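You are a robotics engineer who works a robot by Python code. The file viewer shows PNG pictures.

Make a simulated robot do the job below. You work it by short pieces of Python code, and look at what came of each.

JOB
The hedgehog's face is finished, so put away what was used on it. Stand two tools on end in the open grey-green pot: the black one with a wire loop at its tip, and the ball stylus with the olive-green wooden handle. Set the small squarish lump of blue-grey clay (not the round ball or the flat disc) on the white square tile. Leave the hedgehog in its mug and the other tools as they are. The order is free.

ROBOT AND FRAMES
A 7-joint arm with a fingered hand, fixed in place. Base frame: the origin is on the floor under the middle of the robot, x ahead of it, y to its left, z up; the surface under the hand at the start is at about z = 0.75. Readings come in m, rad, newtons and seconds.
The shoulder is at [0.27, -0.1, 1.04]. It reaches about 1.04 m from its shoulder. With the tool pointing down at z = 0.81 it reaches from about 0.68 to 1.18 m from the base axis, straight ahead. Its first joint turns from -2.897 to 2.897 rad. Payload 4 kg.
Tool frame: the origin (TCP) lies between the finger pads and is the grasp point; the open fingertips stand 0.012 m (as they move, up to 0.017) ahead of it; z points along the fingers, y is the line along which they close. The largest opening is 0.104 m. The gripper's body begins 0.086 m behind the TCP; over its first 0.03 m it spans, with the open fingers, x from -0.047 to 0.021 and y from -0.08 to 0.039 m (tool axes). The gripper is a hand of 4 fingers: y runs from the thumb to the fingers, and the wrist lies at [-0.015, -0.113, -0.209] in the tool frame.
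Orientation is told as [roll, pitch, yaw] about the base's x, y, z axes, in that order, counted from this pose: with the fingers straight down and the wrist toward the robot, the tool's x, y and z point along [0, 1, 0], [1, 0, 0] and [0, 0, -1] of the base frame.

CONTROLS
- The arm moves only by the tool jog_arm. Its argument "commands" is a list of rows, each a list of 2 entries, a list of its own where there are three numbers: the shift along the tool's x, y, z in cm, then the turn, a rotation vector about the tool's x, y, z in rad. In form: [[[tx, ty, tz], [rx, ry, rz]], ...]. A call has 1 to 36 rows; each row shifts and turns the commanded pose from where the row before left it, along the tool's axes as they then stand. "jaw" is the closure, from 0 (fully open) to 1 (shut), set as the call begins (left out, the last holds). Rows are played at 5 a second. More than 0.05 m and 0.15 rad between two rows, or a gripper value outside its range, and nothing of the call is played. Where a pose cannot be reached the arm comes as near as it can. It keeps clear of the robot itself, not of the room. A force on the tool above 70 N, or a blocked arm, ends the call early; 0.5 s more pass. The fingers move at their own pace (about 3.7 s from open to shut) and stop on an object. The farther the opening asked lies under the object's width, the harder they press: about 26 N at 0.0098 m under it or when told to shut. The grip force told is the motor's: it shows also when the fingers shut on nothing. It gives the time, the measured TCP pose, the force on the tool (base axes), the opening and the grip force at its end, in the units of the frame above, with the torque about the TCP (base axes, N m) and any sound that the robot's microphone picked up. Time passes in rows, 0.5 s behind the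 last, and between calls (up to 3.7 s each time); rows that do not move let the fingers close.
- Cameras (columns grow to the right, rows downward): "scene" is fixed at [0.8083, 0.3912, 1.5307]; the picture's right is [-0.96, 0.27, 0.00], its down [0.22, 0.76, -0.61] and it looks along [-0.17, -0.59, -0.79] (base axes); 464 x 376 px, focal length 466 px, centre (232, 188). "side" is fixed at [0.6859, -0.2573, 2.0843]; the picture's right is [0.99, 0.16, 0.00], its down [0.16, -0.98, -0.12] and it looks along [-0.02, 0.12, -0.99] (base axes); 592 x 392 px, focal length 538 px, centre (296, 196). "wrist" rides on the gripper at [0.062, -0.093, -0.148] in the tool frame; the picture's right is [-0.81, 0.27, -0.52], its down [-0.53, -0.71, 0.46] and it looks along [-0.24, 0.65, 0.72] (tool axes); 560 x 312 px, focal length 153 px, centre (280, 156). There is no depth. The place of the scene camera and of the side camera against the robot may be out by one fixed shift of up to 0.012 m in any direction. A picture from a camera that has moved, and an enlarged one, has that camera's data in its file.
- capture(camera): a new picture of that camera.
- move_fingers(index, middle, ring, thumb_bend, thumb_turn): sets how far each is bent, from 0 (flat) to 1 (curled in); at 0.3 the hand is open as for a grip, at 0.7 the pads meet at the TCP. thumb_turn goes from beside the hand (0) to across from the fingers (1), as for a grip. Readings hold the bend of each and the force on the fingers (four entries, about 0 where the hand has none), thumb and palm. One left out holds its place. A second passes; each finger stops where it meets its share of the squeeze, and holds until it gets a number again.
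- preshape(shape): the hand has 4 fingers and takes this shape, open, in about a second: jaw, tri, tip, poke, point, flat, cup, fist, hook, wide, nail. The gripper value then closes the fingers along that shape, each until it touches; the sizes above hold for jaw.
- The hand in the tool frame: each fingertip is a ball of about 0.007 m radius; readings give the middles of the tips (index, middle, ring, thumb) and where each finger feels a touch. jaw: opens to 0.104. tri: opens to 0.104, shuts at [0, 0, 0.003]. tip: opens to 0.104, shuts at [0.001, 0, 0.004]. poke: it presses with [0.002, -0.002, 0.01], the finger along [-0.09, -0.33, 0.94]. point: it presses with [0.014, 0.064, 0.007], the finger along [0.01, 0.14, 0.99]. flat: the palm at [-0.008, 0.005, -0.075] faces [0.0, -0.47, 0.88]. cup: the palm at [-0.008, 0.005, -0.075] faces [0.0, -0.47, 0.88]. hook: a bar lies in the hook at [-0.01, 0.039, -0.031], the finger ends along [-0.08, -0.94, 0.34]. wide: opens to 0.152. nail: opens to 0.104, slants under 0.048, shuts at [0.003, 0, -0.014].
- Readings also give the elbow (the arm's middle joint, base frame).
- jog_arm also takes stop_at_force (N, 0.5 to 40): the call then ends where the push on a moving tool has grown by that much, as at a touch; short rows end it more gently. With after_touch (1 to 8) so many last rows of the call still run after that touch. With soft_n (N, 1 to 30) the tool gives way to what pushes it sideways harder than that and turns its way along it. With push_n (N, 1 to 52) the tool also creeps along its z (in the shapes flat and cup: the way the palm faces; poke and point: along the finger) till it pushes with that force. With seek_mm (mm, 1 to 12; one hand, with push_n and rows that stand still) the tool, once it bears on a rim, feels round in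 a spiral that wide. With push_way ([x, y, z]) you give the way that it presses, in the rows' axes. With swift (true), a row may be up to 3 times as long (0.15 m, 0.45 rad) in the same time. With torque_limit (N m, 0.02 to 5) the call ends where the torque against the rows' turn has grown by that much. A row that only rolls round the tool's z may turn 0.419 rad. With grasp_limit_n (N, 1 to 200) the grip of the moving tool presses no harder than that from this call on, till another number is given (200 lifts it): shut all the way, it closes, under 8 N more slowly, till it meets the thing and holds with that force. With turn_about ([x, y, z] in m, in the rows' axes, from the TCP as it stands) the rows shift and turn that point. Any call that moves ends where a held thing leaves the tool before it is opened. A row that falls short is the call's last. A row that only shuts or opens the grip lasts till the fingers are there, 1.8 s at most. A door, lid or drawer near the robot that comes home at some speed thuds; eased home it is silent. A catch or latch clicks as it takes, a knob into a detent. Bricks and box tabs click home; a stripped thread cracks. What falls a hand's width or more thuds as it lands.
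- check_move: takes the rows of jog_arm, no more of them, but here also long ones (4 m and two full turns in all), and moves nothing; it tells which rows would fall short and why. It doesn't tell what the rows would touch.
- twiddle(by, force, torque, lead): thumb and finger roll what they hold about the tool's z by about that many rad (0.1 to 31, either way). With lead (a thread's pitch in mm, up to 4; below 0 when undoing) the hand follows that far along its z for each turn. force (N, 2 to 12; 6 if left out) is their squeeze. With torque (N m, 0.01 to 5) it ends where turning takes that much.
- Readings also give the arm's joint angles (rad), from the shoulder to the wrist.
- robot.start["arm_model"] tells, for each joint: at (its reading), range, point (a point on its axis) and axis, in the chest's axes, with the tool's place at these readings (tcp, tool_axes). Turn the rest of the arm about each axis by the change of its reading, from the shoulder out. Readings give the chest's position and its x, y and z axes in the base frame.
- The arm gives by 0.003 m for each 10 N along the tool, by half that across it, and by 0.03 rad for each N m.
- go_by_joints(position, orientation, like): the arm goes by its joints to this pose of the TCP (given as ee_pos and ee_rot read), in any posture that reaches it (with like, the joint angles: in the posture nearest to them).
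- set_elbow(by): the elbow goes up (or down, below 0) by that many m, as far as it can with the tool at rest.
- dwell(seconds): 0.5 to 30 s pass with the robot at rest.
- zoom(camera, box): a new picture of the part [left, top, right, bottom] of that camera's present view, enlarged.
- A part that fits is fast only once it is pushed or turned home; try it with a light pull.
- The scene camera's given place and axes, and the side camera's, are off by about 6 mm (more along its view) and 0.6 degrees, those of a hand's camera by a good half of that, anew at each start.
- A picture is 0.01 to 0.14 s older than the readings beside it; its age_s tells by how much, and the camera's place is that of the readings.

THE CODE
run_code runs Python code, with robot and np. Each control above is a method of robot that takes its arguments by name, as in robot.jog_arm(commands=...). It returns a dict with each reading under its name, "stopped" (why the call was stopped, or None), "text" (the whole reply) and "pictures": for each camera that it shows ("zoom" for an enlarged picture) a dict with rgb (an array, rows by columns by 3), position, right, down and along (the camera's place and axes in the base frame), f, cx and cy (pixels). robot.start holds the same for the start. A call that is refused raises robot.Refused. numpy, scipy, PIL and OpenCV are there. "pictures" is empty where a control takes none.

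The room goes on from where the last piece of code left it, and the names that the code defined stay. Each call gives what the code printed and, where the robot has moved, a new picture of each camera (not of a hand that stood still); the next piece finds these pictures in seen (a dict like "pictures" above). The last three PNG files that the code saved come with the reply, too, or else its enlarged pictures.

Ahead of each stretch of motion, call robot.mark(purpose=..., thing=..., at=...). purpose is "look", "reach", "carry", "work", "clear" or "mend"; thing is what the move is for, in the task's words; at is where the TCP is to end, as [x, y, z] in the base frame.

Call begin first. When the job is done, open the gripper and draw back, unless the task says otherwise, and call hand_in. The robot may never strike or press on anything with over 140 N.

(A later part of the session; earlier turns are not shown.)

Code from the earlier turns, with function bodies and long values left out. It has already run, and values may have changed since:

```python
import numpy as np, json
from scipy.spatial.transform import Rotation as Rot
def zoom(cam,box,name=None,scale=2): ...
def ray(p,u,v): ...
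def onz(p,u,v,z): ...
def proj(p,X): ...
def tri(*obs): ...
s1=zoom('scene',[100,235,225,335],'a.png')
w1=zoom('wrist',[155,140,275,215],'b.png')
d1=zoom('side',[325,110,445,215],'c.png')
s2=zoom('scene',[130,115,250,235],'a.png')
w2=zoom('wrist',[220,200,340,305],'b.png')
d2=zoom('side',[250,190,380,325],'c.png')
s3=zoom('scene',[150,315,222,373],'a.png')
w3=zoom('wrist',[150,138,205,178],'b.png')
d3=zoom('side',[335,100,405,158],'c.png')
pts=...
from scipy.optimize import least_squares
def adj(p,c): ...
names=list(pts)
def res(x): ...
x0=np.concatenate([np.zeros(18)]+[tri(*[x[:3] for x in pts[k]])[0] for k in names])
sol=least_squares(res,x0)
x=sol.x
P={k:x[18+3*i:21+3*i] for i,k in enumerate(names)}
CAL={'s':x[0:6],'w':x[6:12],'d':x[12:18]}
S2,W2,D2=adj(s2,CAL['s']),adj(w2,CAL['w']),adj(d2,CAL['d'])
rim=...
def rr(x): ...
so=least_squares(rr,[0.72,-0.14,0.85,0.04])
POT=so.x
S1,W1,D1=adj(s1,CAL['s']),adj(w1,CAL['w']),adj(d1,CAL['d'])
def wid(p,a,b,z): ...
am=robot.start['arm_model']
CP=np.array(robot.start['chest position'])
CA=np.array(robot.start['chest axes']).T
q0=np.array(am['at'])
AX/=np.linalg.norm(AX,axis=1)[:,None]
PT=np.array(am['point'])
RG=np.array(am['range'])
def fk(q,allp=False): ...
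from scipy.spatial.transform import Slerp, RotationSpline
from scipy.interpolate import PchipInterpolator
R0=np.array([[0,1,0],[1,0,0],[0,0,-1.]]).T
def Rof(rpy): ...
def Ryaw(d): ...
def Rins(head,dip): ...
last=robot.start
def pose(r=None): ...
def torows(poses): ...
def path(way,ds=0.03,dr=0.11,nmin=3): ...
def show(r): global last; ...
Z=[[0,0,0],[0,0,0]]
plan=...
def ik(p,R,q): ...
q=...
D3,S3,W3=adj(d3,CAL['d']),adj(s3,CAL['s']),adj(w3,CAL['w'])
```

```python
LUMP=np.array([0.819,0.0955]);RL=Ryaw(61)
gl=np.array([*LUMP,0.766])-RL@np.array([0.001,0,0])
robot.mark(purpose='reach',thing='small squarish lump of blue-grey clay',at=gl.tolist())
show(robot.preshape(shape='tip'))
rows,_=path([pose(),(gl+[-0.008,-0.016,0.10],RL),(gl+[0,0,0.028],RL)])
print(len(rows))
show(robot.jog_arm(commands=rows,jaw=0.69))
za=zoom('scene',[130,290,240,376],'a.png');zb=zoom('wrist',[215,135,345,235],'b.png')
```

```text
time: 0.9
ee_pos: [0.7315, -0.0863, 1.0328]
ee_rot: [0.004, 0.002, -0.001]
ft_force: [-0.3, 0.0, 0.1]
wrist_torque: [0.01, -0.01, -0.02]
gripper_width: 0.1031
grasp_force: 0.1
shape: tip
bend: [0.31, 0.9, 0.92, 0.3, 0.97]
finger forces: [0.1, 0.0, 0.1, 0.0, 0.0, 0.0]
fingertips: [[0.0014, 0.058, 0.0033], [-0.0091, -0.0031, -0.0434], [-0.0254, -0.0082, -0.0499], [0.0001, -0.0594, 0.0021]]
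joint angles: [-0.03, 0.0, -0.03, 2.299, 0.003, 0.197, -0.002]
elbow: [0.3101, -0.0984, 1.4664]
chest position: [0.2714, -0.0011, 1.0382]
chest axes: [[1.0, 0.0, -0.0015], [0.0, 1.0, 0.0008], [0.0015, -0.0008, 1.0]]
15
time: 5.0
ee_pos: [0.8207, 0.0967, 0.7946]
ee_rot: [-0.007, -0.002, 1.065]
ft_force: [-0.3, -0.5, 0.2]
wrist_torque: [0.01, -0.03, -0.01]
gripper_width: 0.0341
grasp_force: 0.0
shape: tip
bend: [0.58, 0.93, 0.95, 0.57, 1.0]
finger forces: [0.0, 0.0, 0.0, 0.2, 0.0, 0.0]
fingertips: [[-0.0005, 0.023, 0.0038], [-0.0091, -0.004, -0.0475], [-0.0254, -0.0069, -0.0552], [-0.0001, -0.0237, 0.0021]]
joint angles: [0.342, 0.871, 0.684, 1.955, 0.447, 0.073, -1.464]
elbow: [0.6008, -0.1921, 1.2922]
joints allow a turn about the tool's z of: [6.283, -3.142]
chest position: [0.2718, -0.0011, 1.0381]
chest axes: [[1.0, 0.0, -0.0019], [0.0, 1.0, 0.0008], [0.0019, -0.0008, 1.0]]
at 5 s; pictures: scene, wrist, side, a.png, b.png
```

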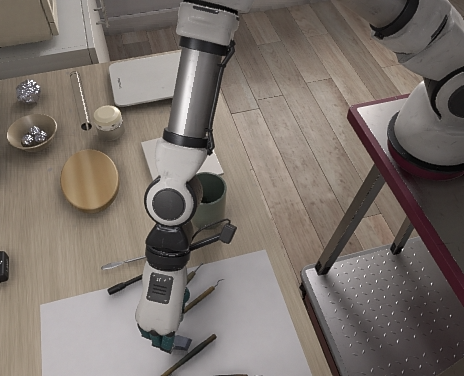

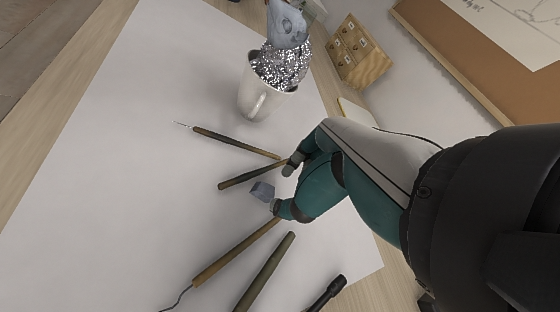

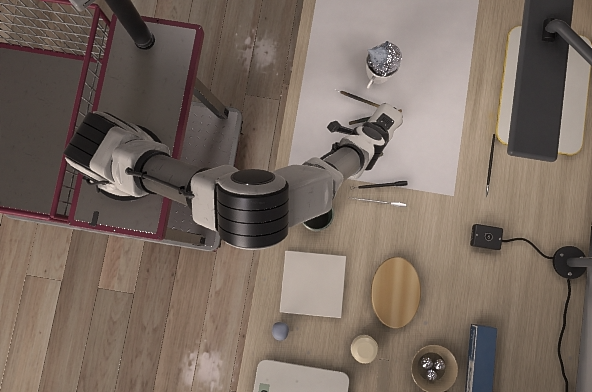

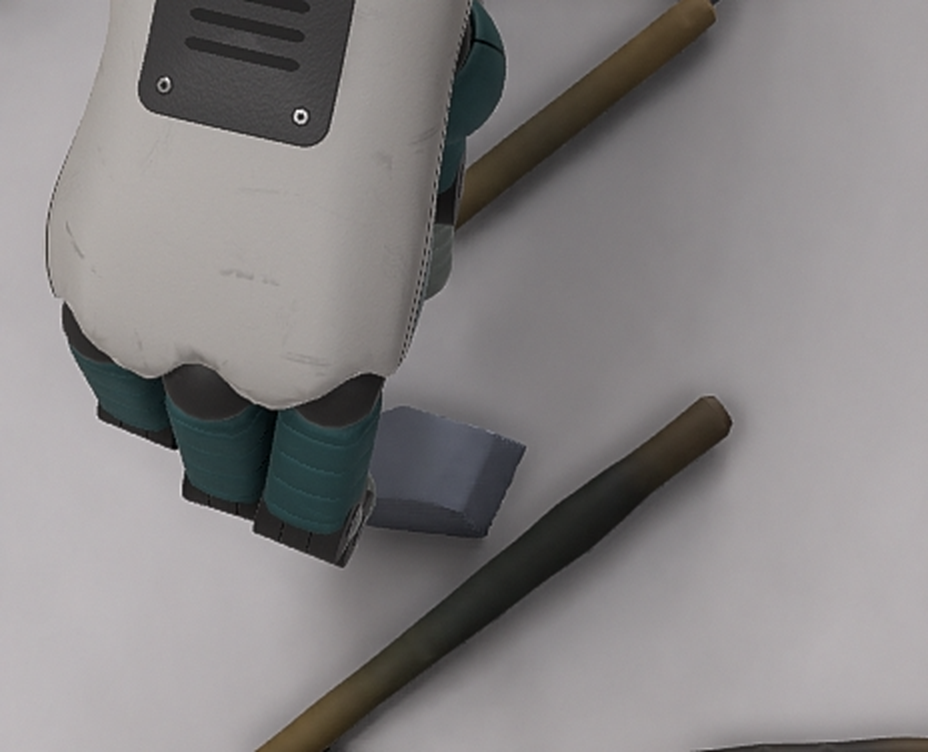

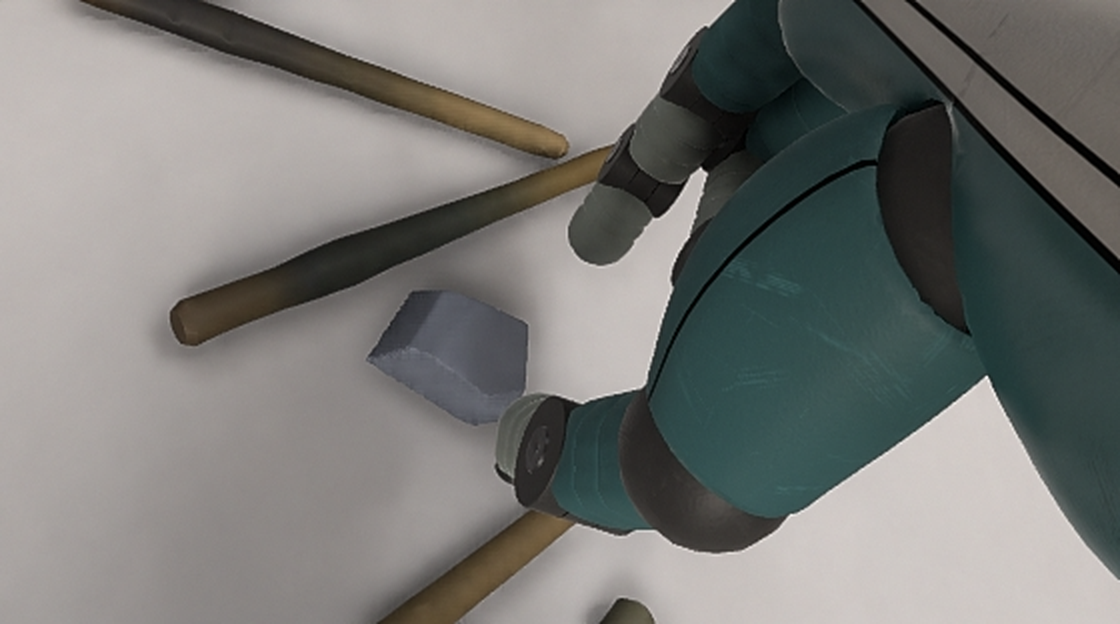

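```python
for k,uv in {'lumpA':(367,360),'lumpB':(412,291),'lumpCt':(528,323),'lumpAt':(410,346),'lumpEt':(494,395),'dark_end':(177,325)}.items():
    print(k,proj(zb,P[k]).round(),uv,(onz(zb,*uv,P[k][2])-P[k]).round(4))
p,R=pose()
print('index tip',proj(zb,p+R@np.array(last['fingertips'][0])).round(), 'seen (600,233)')
zb1=zb
zc=zoom('wrist',[150,110,400,312],'c.png')
```

```text
lumpA [358. 376.] (367, 360) [0.0023 0.0035 0.    ]
lumpB [403. 306.] (412, 291) [0.0025 0.0036 0.    ]
lumpCt [518. 339.] (528, 323) [0.0031 0.0036 0.    ]
lumpAt [406. 360.] (410, 346) [0.0013 0.0029 0.    ]
lumpEt [480. 411.] (494, 395) [0.0039 0.0033 0.    ]
dark_end [172. 341.] (177, 325) [0.0009 0.0031 0.    ]
index tip [580. 226.] seen (600,233)
at 5 s; pictures: c.png
```

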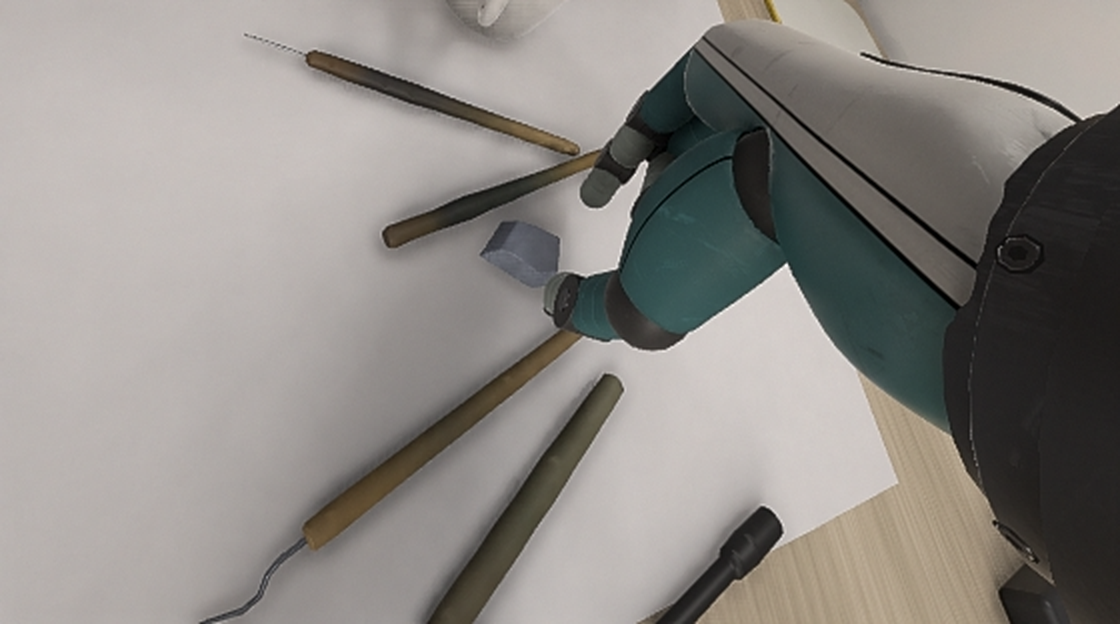

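```python
def tag(p,r=None):
    p['tp'],p['tR']=pose(r);return p
for w in (w1,w2,w3):tag(w,robot.start)
tag(zb1);tag(zc)
def adjw(p,c):
    R=p['tR'];return adj(p,np.concatenate([R@c[:3],R@c[3:]]))
for k,uv in {'lumpA':(367,360),'lumpB':(412,291),'lumpCt':(528,323),'lumpAt':(414,346),'lumpEt':(492,395),'dark_end':(177,325)}.items(): pts[k].append((zb1,*uv,'w'))
for k,uv in {'hook_neck':(308,537),'sty_butt':(615,380),'blk_butt':(772,516)}.items(): pts[k].append((zc,*uv,'w'))
pts['paper_corner']=[(zc,898,484,'w'),(d1,1106,641,'d')]
s4=zoom('scene',[10,270,90,335],'a.png')
w4=tag(zoom('wrist',[262,150,312,190],'b.png'))
d4=zoom('side',[340,160,420,220],'c.png')
```

```text
at 5 s; pictures: a.png, b.png, c.png
```

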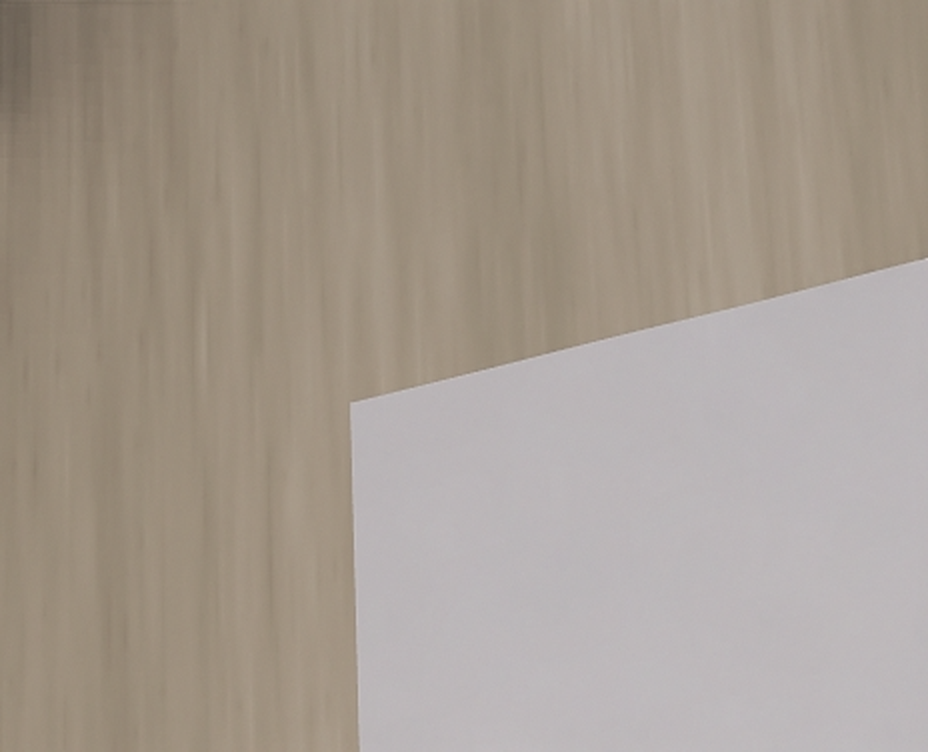

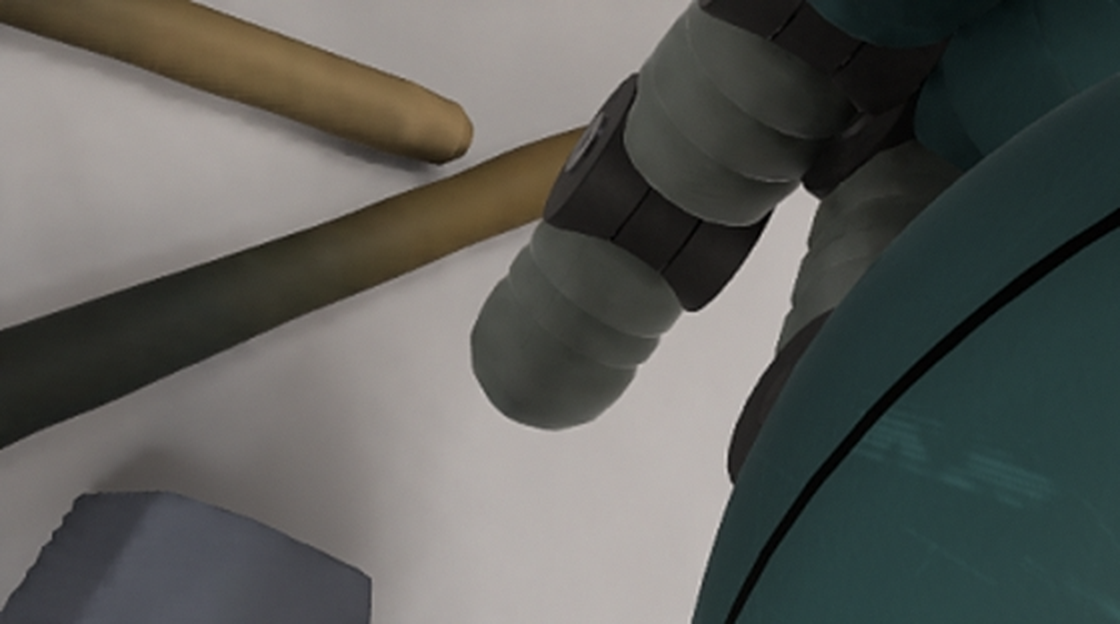

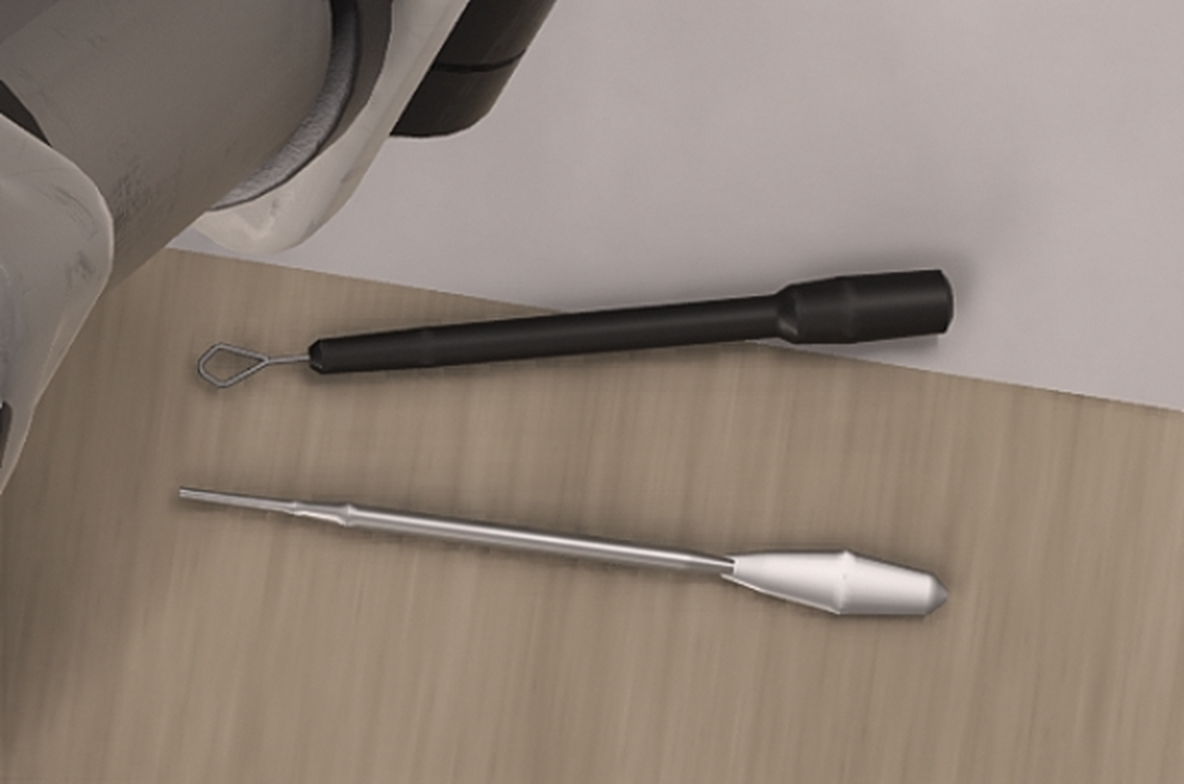

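```python
pts['paper_corner'].append((s4,351,403,'s'))
pts['loop_tip'].append((d4,199,368,'d'));pts['blk_neck'].append((d4,310,357,'d'));pts['spat_tip'].append((d4,180,493,'d'))
p0,Rs0=pose(robot.start);p1,Rs1=pose()
known=[(w4,554,348,'w',p1+Rs1@np.array(last['fingertips'][0]),0.0004),
       (s2,243,228,'s',p0+Rs0@np.array(robot.start['fingertips'][0]),0.001),
       (s2,724,108,'s',p0+Rs0@np.array(robot.start['fingertips'][3]),0.001)]
def AD(p,c,C=None):
    C=C or CAL
    return adjw(p,C['w']) if c=='w' else adj(p,C[c])
zfix={}
def bundle():
    global CAL,P
    names=list(pts)
    def res(x):
        C={'s':x[0:6],'w':x[6:12],'d':x[12:18]};r=[]
        for i,k in enumerate(names):
            X=x[18+3*i:21+3*i];sg=0.0015 if ('butt' in k or 'neck' in k or 'end' in k) else 0.0005
            for p,u,v,c in pts[k]:
                q=AD(p,c,C);dist=(X-q['position'])@q['along']
                r+=list((proj(q,X)-[u,v])/p['f']*dist/(sg+(0.0004 if c=='w' else 0)))
            if k in zfix:r.append((X[2]-zfix[k])/0.0005)
        for p,u,v,c,X,sg in known:
            q=AD(p,c,C);dist=(X-q['position'])@q['along']
            r+=list((proj(q,X)-[u,v])/p['f']*dist/sg)
        for c,(sp,sr) in {'s':(0.007,0.007),'w':(0.003,0.005),'d':(0.007,0.007)}.items():
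            r+=list(C[c][:3]/sp)+list(C[c][3:]/sr)
        return np.array(r)
    x0=np.concatenate([np.zeros(18)]+[tri(*[x[:3] for x in pts[k]])[0] for k in names])
    sol=least_squares(res,x0);x=sol.x
    print(x[:18].reshape(3,6).round(4),sol.cost,sol.fun[-18-2*len(known):].round(1))
    P={k:x[18+3*i:21+3*i] for i,k in enumerate(names)}
    CAL={'s':x[0:6],'w':x[6:12],'d':x[12:18]}
Pold=P
bundle()
for k in P:print(k,P[k].round(4),(P[k]-Pold.get(k,P[k])).round(4))
```

```text
[[-0.0045  0.0011 -0.0025 -0.0049 -0.0016  0.0065]
 [ 0.0044 -0.0003  0.0001  0.0047  0.0027  0.0005]
 [-0.0007 -0.0014 -0.002  -0.0003  0.0045 -0.002 ]] 9.166741839189914 [-0.1 -0.3  0.2 -0.2  0.2  0.5 -0.6  0.2 -0.4 -0.7 -0.2  0.9  1.5 -0.1
  0.   0.9  0.5  0.1 -0.1 -0.2 -0.3 -0.   0.6 -0.3]
ball [ 0.7457 -0.0327  0.7587] [-0.0027  0.0045  0.0005]
sty_neck [ 0.764  -0.0184  0.7609] [-0.0028  0.0046  0.0006]
sty_butt [0.8482 0.0437 0.7598] [-0.0032  0.0044  0.0006]
loop_tip [ 0.7821 -0.0563  0.7542] [-0.0032  0.0051  0.001 ]
blk_neck [ 0.8024 -0.0508  0.7557] [-0.0031  0.0045  0.    ]
blk_butt [ 0.9195 -0.0208  0.7609] [-0.0032  0.0046 -0.0008]
spat_tip [ 0.7818 -0.0807  0.7548] [-0.0028  0.005   0.0009]
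spat_butt [ 0.9281 -0.0759  0.7552] [-0.0034  0.0044 -0.    ]
hook_neck [0.736  0.0188 0.7575] [-0.0028  0.0044  0.0002]
hook_butt [0.8407 0.0689 0.7579] [-0.0032  0.0041  0.0008]
lumpA [0.7939 0.1    0.7528] [-0.0031  0.0042  0.0012]
lumpB [0.8056 0.1157 0.7527] [-0.0031  0.004   0.0011]
lumpCt [0.8279 0.105  0.7635] [-0.0031  0.004   0.0012]
lumpDt [0.8254 0.0902 0.7622] [-0.0032  0.0041  0.0008]
lumpEt [0.8159 0.0894 0.7635] [-0.0032  0.0041  0.0011]
lumpAt [0.7999 0.1002 0.7635] [-0.0031  0.004   0.0005]
lumpBt [0.8089 0.1127 0.7624] [-0.0032  0.0041  0.0009]
tile1 [ 0.65   -0.2348  0.7593] [-0.0026  0.0042 -0.0014]
tile2 [ 0.6604 -0.3824  0.7595] [-0.0027  0.0041 -0.0014]
tile3 [ 0.8075 -0.372   0.7591] [-0.0026  0.0045 -0.0012]
tile4 [ 0.7976 -0.2241  0.7595] [-0.0029  0.0043 -0.0009]
dark_end [0.755  0.1054 0.7587] [-0.0032  0.0041  0.0007]
paper_corner [ 1.0397 -0.0338  0.7525] [0. 0. 0.]
at 5 s; pictures: none, as the robot has not moved
```

```python
gl=np.array([0.8159,0.0996,0.7642])
robot.mark(purpose='reach',thing='small squarish lump of blue-grey clay',at=gl.tolist())
rows,_=path([pose(),(gl+[0,0,0.016],RL),(gl,RL)],ds=0.006)
show(robot.jog_arm(commands=rows,stop_at_force=3))
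zb=tag(zoom('wrist',[240,145,330,225],'b.png'))
```

```text
time: 7.0
ee_pos: [0.8164, 0.0976, 0.7645]
ee_rot: [0.005, 0.001, 1.065]
ft_force: [-0.3, 0.1, 0.2]
wrist_torque: [-0.01, 0.02, 0.0]
gripper_width: 0.0341
grasp_force: 0.0
shape: tip
bend: [0.58, 0.93, 0.95, 0.57, 1.0]
finger forces: [0.0, 0.1, 0.1, 0.1, 0.1, 0.1]
fingertips: [[-0.0005, 0.023, 0.0038], [-0.0091, -0.004, -0.0475], [-0.0254, -0.0069, -0.0552], [-0.0001, -0.0237, 0.0021]]
joint angles: [0.349, 0.944, 0.693, 1.955, 0.421, 0.023, -1.477]
elbow: [0.6168, -0.2007, 1.2638]
joints allow a turn about the tool's z of: [6.283, -3.142]
chest position: [0.2718, -0.0012, 1.0381]
chest axes: [[1.0, 0.0, -0.0019], [0.0, 1.0, 0.0009], [0.0019, -0.0009, 1.0]]
at 7 s; pictures: scene, wrist, side, b.png
```

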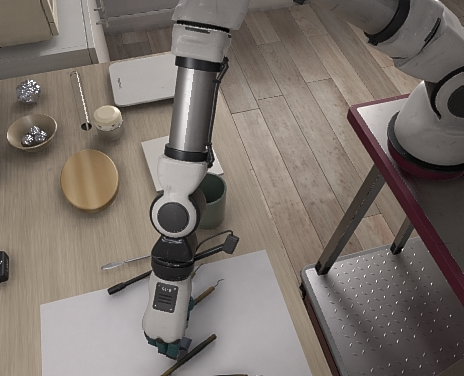

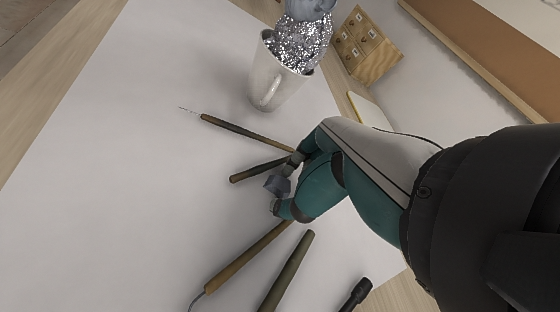

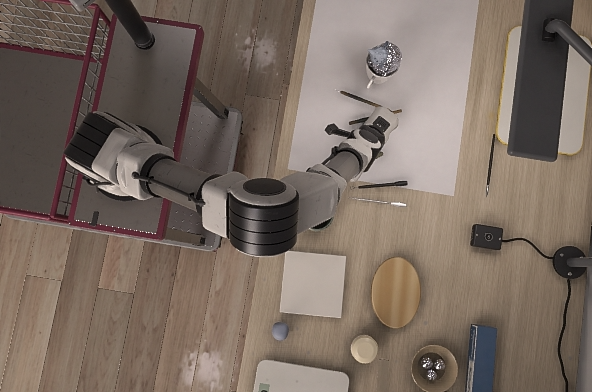

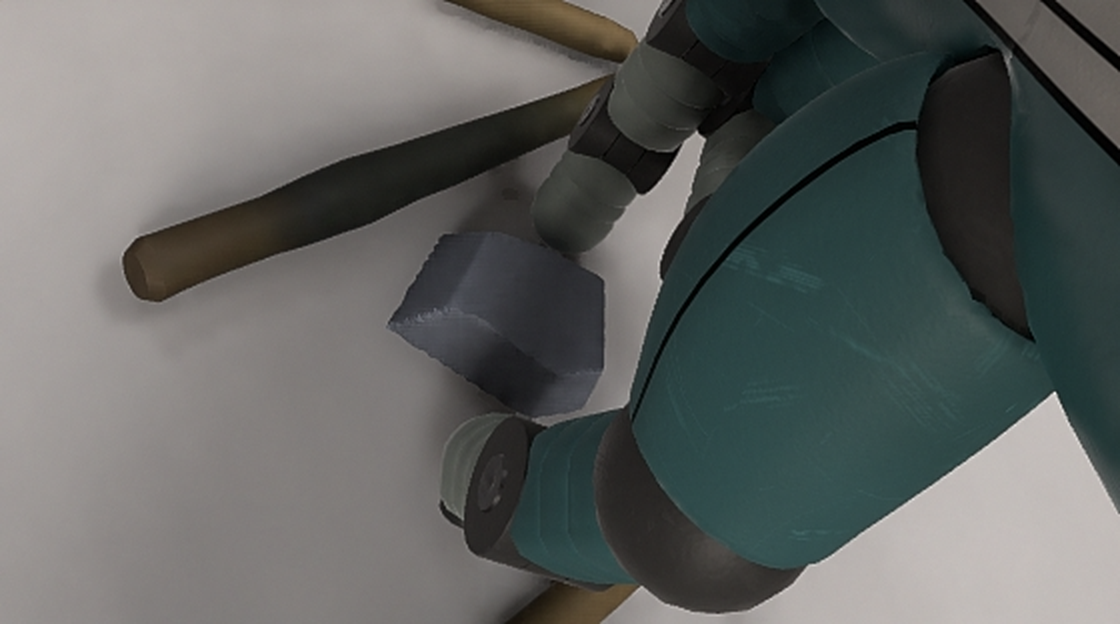

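```python
w0=robot.start['pictures']['wrist']
Mc=Rs0.T@np.array([w0['right'],w0['down'],w0['along']]).T; tc=Rs0.T@(w0['position']-p0)
print(tc)
def tag(p,r=None):
    R=Rot.from_matrix(np.array([p['right'],p['down'],p['along']]).T@Mc.T).as_matrix()
    p['tR']=R;p['tp']=p['position']-R@tc;return p
for w in (w1,zb1,zc,w4,zb):
    tag(w);print(w['tp'].round(4),Rot.from_matrix(w['tR']@R0.T).as_euler('xyz').round(4))
known[0]=(w4,554,348,'w',w4['tp']+w4['tR']@np.array([-0.0005, 0.023, 0.0038]),0.0004)
zb2=zb
for k,uv in {'lumpA':(387,325),'lumpB':(441,235),'lumpCt':(605,279),'lumpAt':(446,309),'lumpEt':(560,374),'lumpDt':(603,372),'dark_end':(135,271)}.items(): pts[k].append((zb2,*uv,'w'))
Pold=P;bundle()
for k in P:print(k,P[k].round(4),(P[k]-Pold.get(k,P[k])).round(4))
r=robot.capture(camera='wrist');print(r.keys(),r['text'])
```

```text
[ 0.06300358 -0.09185817 -0.14749087]
[ 0.732  -0.0864  1.0328] [ 0.002  0.002 -0.001]
[0.82   0.095  0.7959] [-4.0000e-04 -9.0000e-04  1.0637e+00]
[0.82   0.095  0.7959] [-4.0000e-04 -9.0000e-04  1.0637e+00]
[0.82   0.095  0.7959] [-4.0000e-04 -9.0000e-04  1.0637e+00]
[0.8168 0.0955 0.7641] [0.0068 0.0037 1.0641]
[[-0.0038  0.0008 -0.0041 -0.0068 -0.0027  0.0037]
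 [ 0.0044 -0.0011  0.0009  0.0017  0.0006  0.0037]
 [-0.0008 -0.0017 -0.0022 -0.0009  0.0046 -0.0047]] 17.814099754075926 [ 0.3  0.2  0.3  0.2  0.4  0.5 -0.5  0.1 -0.6 -1.  -0.4  0.5  1.5 -0.4
  0.3  0.3  0.1  0.7 -0.1 -0.2 -0.3 -0.1  0.7 -0.7]
ball [ 0.7461 -0.034   0.7584] [ 0.0004 -0.0013 -0.0003]
sty_neck [ 0.7644 -0.0197  0.7606] [ 0.0005 -0.0013 -0.0003]
sty_butt [0.8488 0.0423 0.7594] [ 0.0006 -0.0014 -0.0004]
loop_tip [ 0.7824 -0.0577  0.7539] [ 0.0004 -0.0014 -0.0003]
blk_neck [ 0.8028 -0.0523  0.7555] [ 0.0004 -0.0014 -0.0002]
blk_butt [ 0.92   -0.0224  0.7605] [ 0.0005 -0.0016 -0.0004]
spat_tip [ 0.7821 -0.0821  0.7546] [ 0.0003 -0.0014 -0.0002]
spat_butt [ 0.9284 -0.0777  0.7552] [ 0.0002 -0.0018  0.0001]
hook_neck [0.7365 0.0178 0.757 ] [ 0.0005 -0.0011 -0.0006]
hook_butt [0.8414 0.0674 0.7576] [ 0.0007 -0.0016 -0.0002]
lumpA [0.7947 0.0986 0.7526] [ 0.0008 -0.0014 -0.0002]
lumpB [0.8064 0.1142 0.7524] [ 0.0008 -0.0015 -0.0003]
lumpCt [0.8287 0.1035 0.7635] [ 0.0008 -0.0015 -0.0001]
lumpDt [0.8262 0.0886 0.7621] [ 0.0008 -0.0016 -0.0001]
lumpEt [0.8167 0.0879 0.7635] [ 0.0008 -0.0015 -0.    ]
lumpAt [0.8006 0.0987 0.7627] [ 0.0007 -0.0015 -0.0007]
lumpBt [0.8097 0.1112 0.7621] [ 0.0008 -0.0015 -0.0003]
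tile1 [ 0.6498 -0.2358  0.759 ] [-0.0001 -0.001  -0.0003]
tile2 [ 0.6599 -0.3834  0.7595] [-0.0006 -0.0011 -0.    ]
tile3 [ 0.807  -0.3734  0.7594] [-0.0006 -0.0014  0.0002]
tile4 [ 0.7975 -0.2255  0.7594] [-0.0001 -0.0014 -0.0001]
dark_end [0.7558 0.1041 0.7583] [ 0.0008 -0.0013 -0.0004]
paper_corner [ 1.04   -0.0358  0.7524] [ 0.0003 -0.002  -0.0001]
dict_keys(['stopped', 'text', 'taken', 'pictures']) taken
at 7 s; pictures: none, as the robot has not moved
```

```python
def integ(c,rows):
    p,R=c
    for t,r in rows:
        p=p+R@np.array(t)/100;R=R@Rot.from_rotvec(r).as_matrix()
    return p,R
CMD=integ((np.array([*LUMP,0.794])-RL@np.array([0.001,0,0]),RL),rows)
print(CMD[0],Rot.from_matrix(CMD[1]@R0.T).as_euler('xyz'))
def jog(rows,**k):
    global CMD
    r=robot.jog_arm(commands=rows,**k);show(r)
    CMD=integ(CMD,rows)
    print('stopped:',r['stopped'],'| meas-cmd',(pose()[0]-CMD[0]).round(4),Rot.from_matrix(pose()[1]@CMD[1].T).as_rotvec().round(3))
    if r['stopped']:CMD=pose()
    return r
jog([Z]*5,jaw=1.0,grasp_limit_n=4)
zb=tag(zoom('wrist',[240,145,330,225],'b.png'))
```

```text
[0.81486016 0.09796679 0.76363961] [0.00699932 0.00200239 1.0643157 ]
time: 9.9
ee_pos: [0.8161, 0.0977, 0.7669]
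ee_rot: [0.005, 0.001, 1.065]
ft_force: [-0.1, 1.0, 4.4]
mean force: [0.16, 0.37, 1.69]
wrist_torque: [-0.02, 0.02, 0.0]
gripper_width: 0.0063
grasp_force: 3.4
shape: tip
bend: [0.67, 0.98, 1.0, 0.63, 1.0]
finger forces: [0.0, 0.0, 0.0, 0.0, 0.0, 0.1]
fingertips: [[0.0011, 0.007, 0.0059], [-0.0091, -0.0022, -0.0552], [-0.0255, -0.0066, -0.0616], [-0.0005, -0.0175, 0.0027]]
joint angles: [0.347, 0.941, 0.691, 1.955, 0.422, 0.024, -1.475]
elbow: [0.6194, -0.1986, 1.2651]
joints allow a turn about the tool's z of: [6.283, -3.142]
chest position: [0.2717, -0.0012, 1.0381]
chest axes: [[1.0, 0.0, -0.0018], [0.0, 1.0, 0.0008], [0.0018, -0.0008, 1.0]]
stopped: None | meas-cmd [ 0.0012 -0.0003  0.0033] [-0.    -0.002  0.001]
at 10 s; pictures: scene, wrist, side, b.png
```

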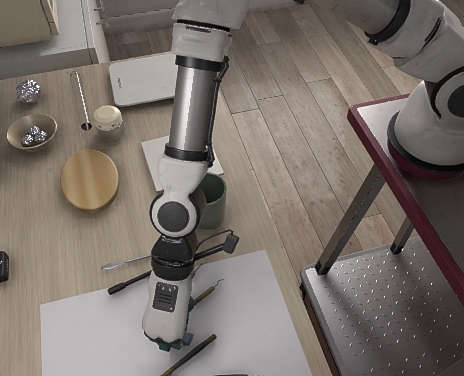

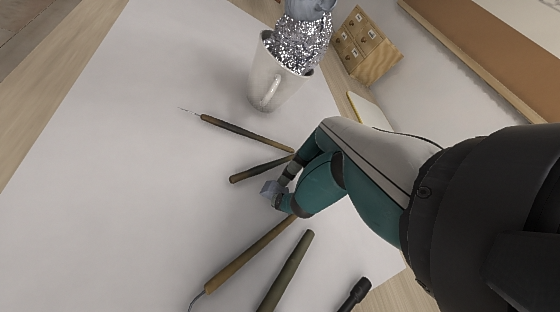

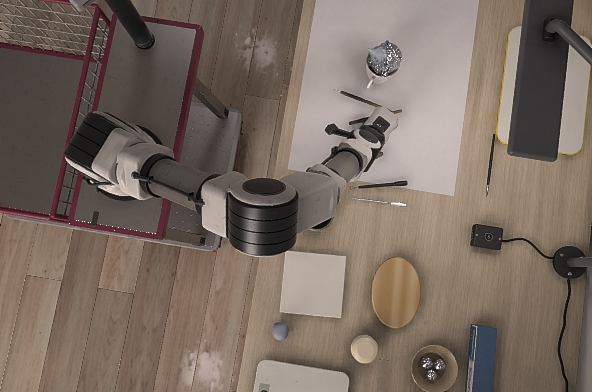

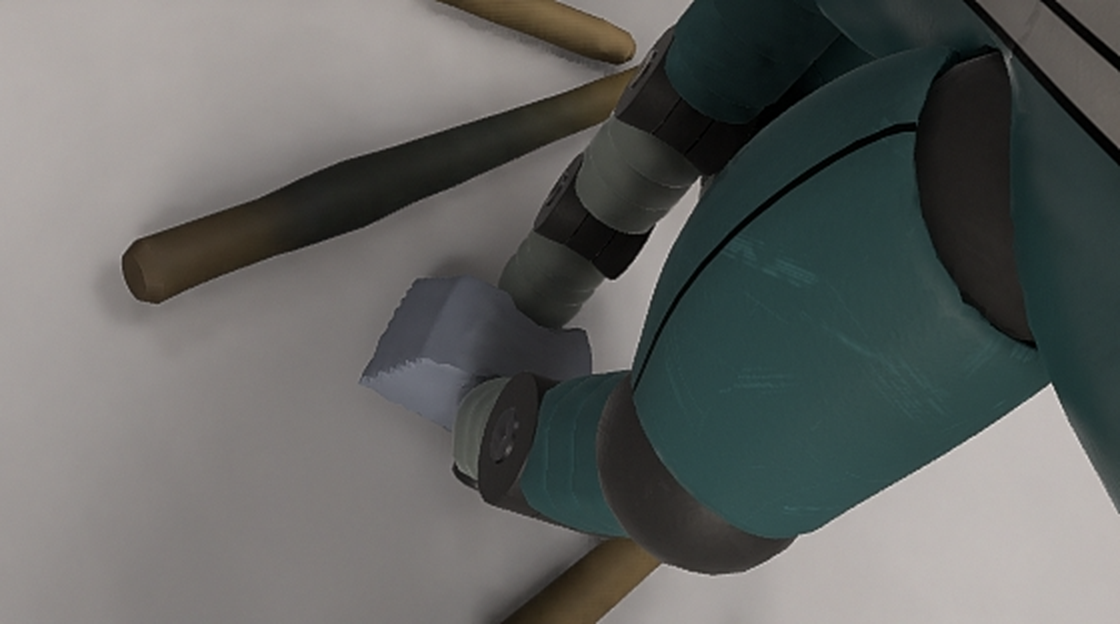

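```python
zb=tag(zoom('wrist',[252,168,308,212],'b.png'));za=zoom('scene',[150,310,222,370],'a.png')
W=AD(zb,'w');print(zb['tp'])
for f in last['fingertips']: print(proj(W,zb['tp']+zb['tR']@np.array(f)).round())
print(zb['f']*0.007/0.19)
```

```text
[0.81511971 0.09592879 0.76593734]
[583. 204.]
[1156.   90.]
[1409.  236.]
[539. 453.]
79.80736842105263
at 10 s; pictures: b.png, a.png
```

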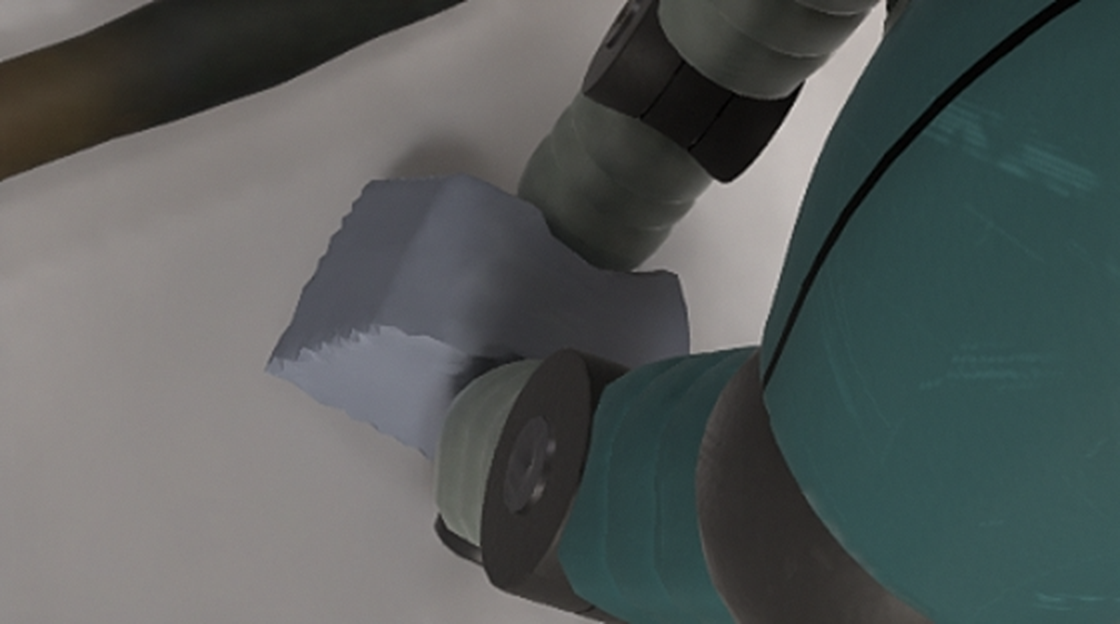

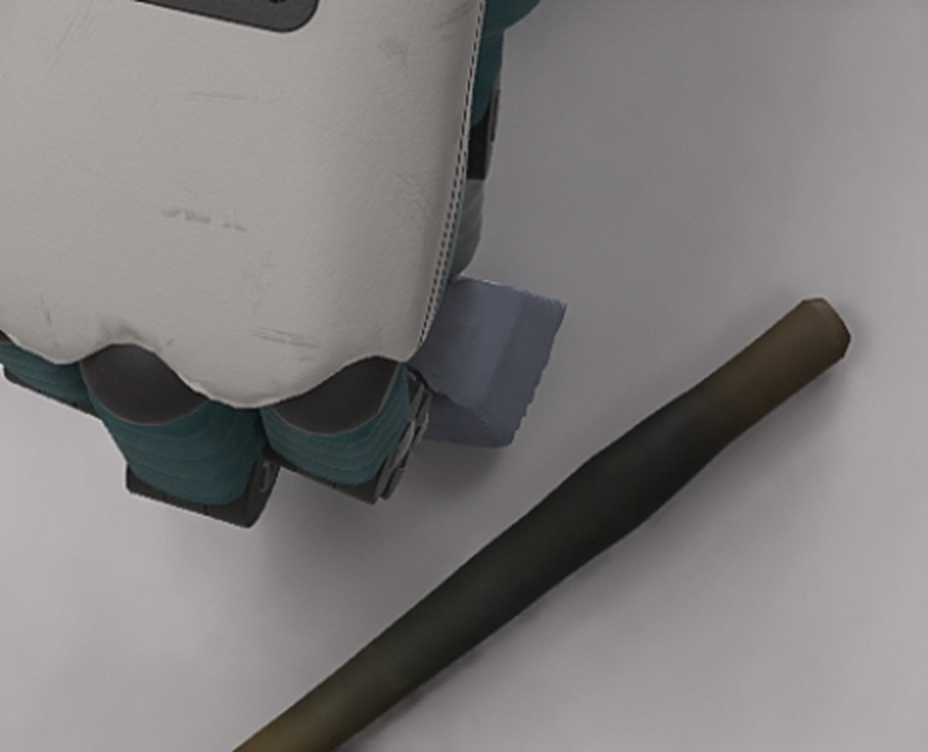

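```python
TILE=np.mean([P['tile%d'%i] for i in (1,2,3,4)],axis=0);print(TILE)
robot.mark(purpose='carry',thing='small squarish lump of blue-grey clay',at=[TILE[0],TILE[1],0.774])
rows,_=path([CMD,(CMD[0]+[0,0,0.04],RL)],ds=0.012)
jog(rows,grasp_limit_n=2)
zb=tag(zoom('wrist',[252,168,308,212],'b.png'))
```

```text
[ 0.72853537 -0.30453547  0.75930589]
time: 11.4
ee_pos: [0.8162, 0.0984, 0.8035]
ee_rot: [-0.003, -0.001, 1.066]
ft_force: [-0.4, -0.6, 0.1]
wrist_torque: [0.05, 0.02, 0.01]
gripper_width: 0.0035
grasp_force: 2.0
shape: tip
bend: [0.67, 0.96, 0.98, 0.63, 1.0]
finger forces: [0.0, 0.0, 0.1, 0.0, 0.0, 0.1]
fingertips: [[0.0019, 0.005, 0.0054], [-0.0093, -0.0024, -0.0519], [-0.025, -0.0067, -0.0598], [-0.0005, -0.0175, 0.0027]]
joint angles: [0.346, 0.848, 0.693, 1.972, 0.435, 0.075, -1.436]
elbow: [0.5975, -0.192, 1.2976]
joints allow a turn about the tool's z of: [6.283, -3.142]
chest position: [0.2718, -0.0011, 1.0381]
chest axes: [[1.0, 0.0, -0.0019], [0.0, 1.0, 0.0008], [0.0019, -0.0008, 1.0]]
stopped: None | meas-cmd [ 0.0013  0.0004 -0.0001] [-0.001 -0.003  0.001]
at 11 s; pictures: scene, wrist, side, b.png
```

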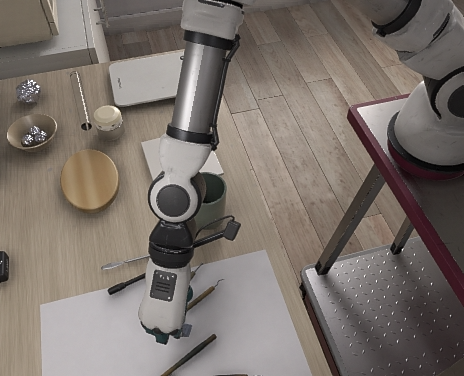

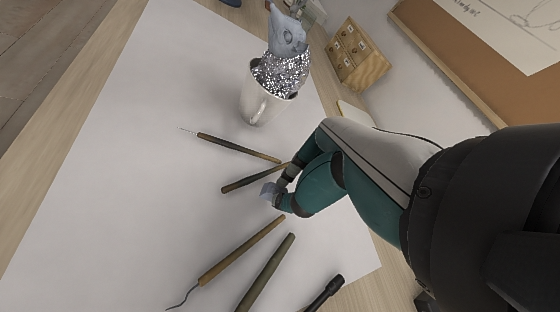

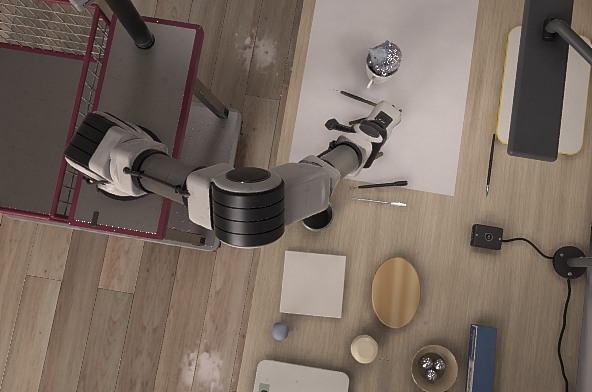

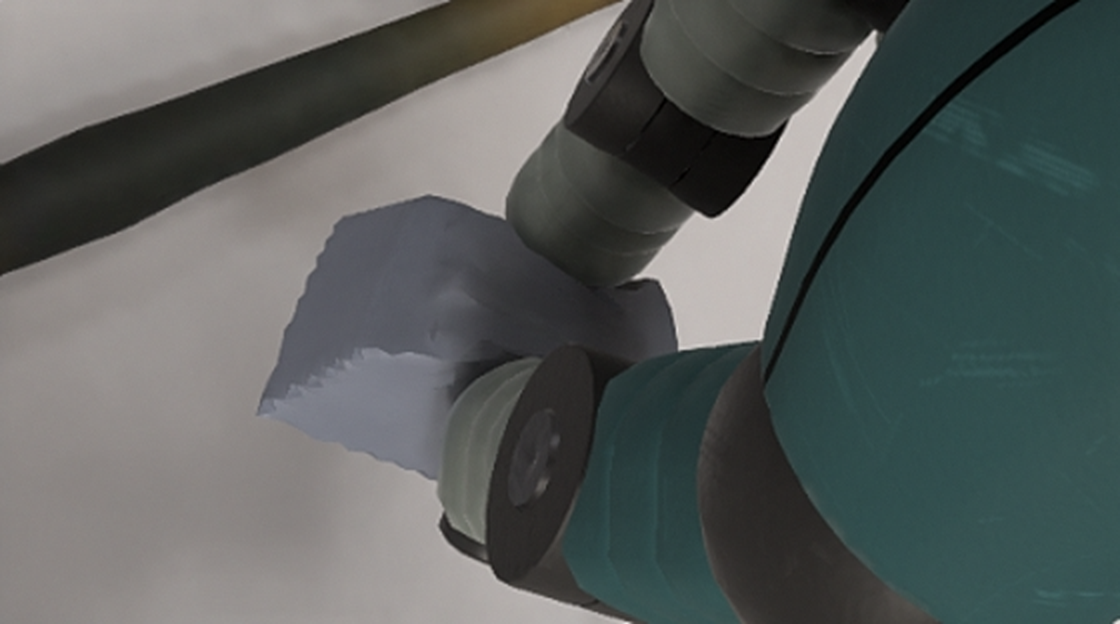

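```python
RT=Ryaw(0);tl=np.array([TILE[0]+0.008,TILE[1],0.776])
rows,ps=path([CMD,([0.812,0.0,0.86],Ryaw(47)),([0.80,-0.15,0.875],Ryaw(25)),([0.755,-0.28,0.84],Ryaw(4)),(tl+[0,0,0.014],RT)])
print(len(rows),robot.check_move(commands=rows)['text'])
jog(rows)
zb=tag(zoom('wrist',[240,160,320,222],'b.png'));za=zoom('scene',[145,125,222,190],'a.png')
```

```text
18 every row is in reach
fingertips at the last pose, as now bent (base frame): [[0.742, -0.302, 0.787], [0.734, -0.313, 0.844], [0.73, -0.329, 0.853], [0.719, -0.304, 0.789]]
time: 15.6
ee_pos: [0.7383, -0.3035, 0.7924]
ee_rot: [-0.001, -0.001, 0.002]
ft_force: [0.5, -0.4, -0.4]
wrist_torque: [0.03, 0.01, -0.01]
gripper_width: 0.0031
grasp_force: 1.7
shape: tip
bend: [0.67, 0.96, 0.98, 0.63, 1.0]
finger forces: [0.0, 0.1, 0.1, 0.1, 0.0, 0.0]
fingertips: [[0.0019, 0.005, 0.0054], [-0.0093, -0.0024, -0.0519], [-0.025, -0.0067, -0.0598], [0.0004, -0.017, 0.0024]]
joint angles: [1.265, 0.866, 0.864, 2.264, 0.555, -0.349, -1.358]
elbow: [0.4007, -0.4154, 1.2953]
joints allow a turn about the tool's z of: [6.283, -3.665]
chest position: [0.2718, -0.0012, 1.0393]
chest axes: [[1.0, 0.0, -0.0016], [0.0, 1.0, 0.0018], [0.0016, -0.0018, 1.0]]
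stopped: None | meas-cmd [0.0018 0.001  0.0024] [-0.001 -0.001  0.002]
at 16 s; pictures: scene, wrist, side, b.png, a.png
```

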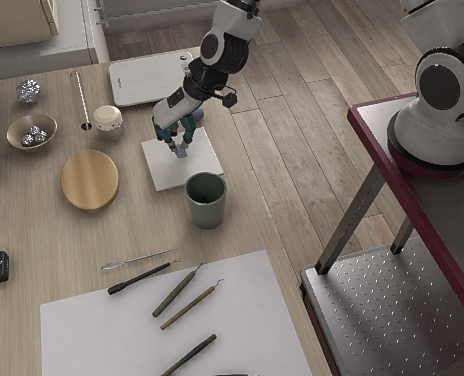

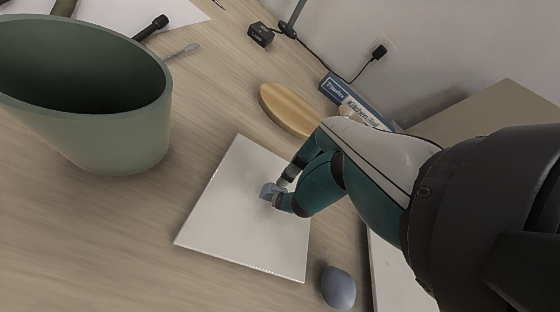

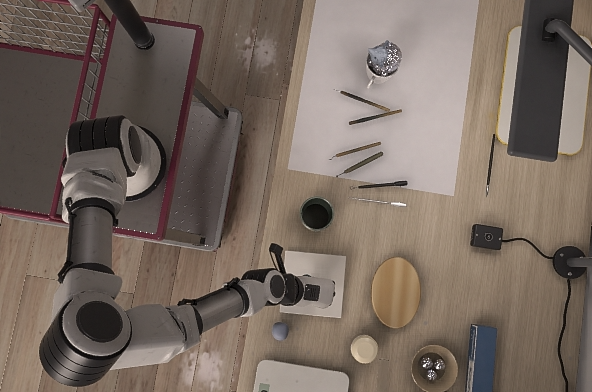

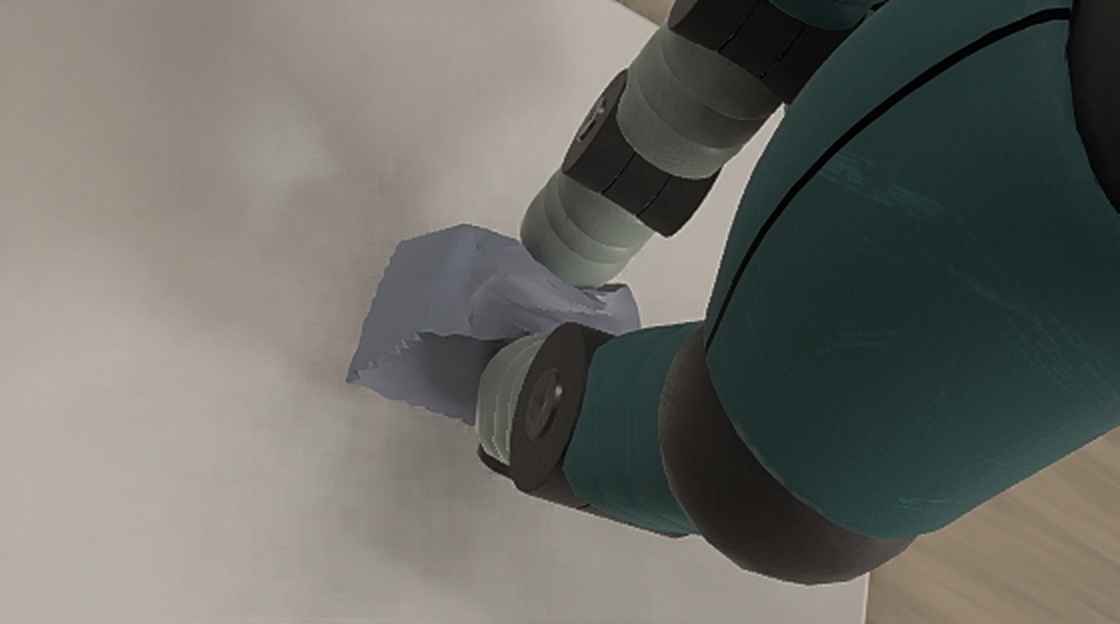

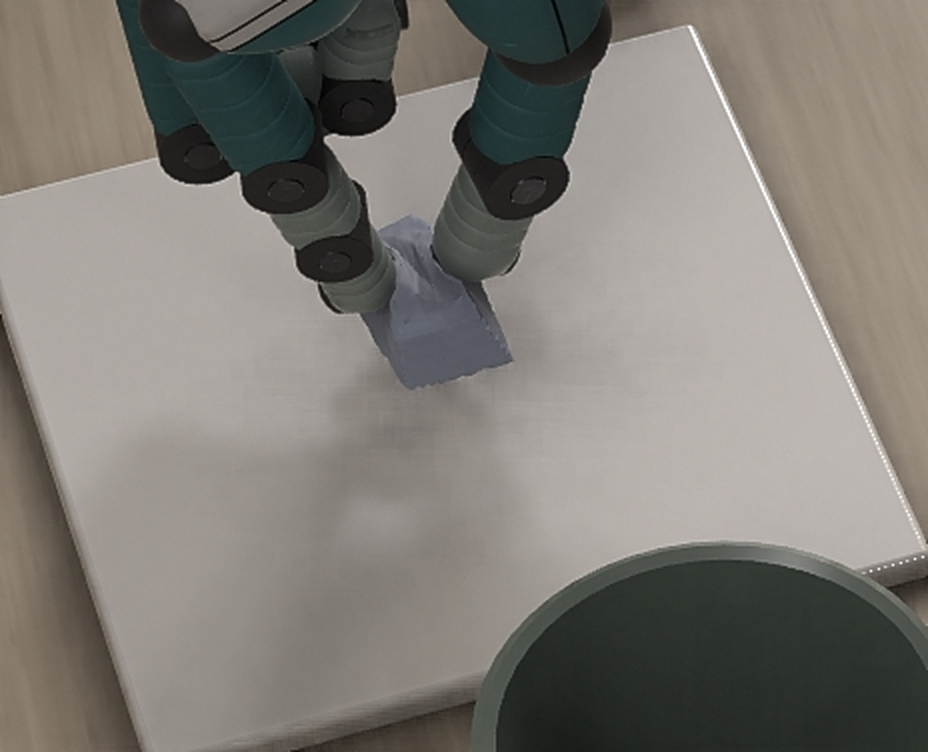

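```python
print('A',tri((AD(zb,'w'),346,381),(AD(za,'s'),513,360)),'B',tri((AD(zb,'w'),399,241),(AD(za,'s'),409,389)),zb['tp'])
for i in (0,3):print(proj(AD(za,'s'),pose()[0]+pose()[1]@np.array(last['fingertips'][i])))
za_t=za;last_t=last
w5=tag(zoom('wrist',[160,120,330,295],'a.png'))
w6=tag(zoom('wrist',[0,0,230,185],'b.png'))
d5=zoom('side',[322,135,417,210],'c.png')
```

```text
A (array([ 0.7156, -0.2868,  0.7778]), [0.0009, 0.0009]) B (array([ 0.7356, -0.2869,  0.7756]), [0.0009, 0.0009]) [ 0.73596852 -0.30448557  0.79272754]
[350.52783747 302.65384229]
[463.14694485 262.0794147 ]
at 16 s; pictures: a.png, b.png, c.png
```

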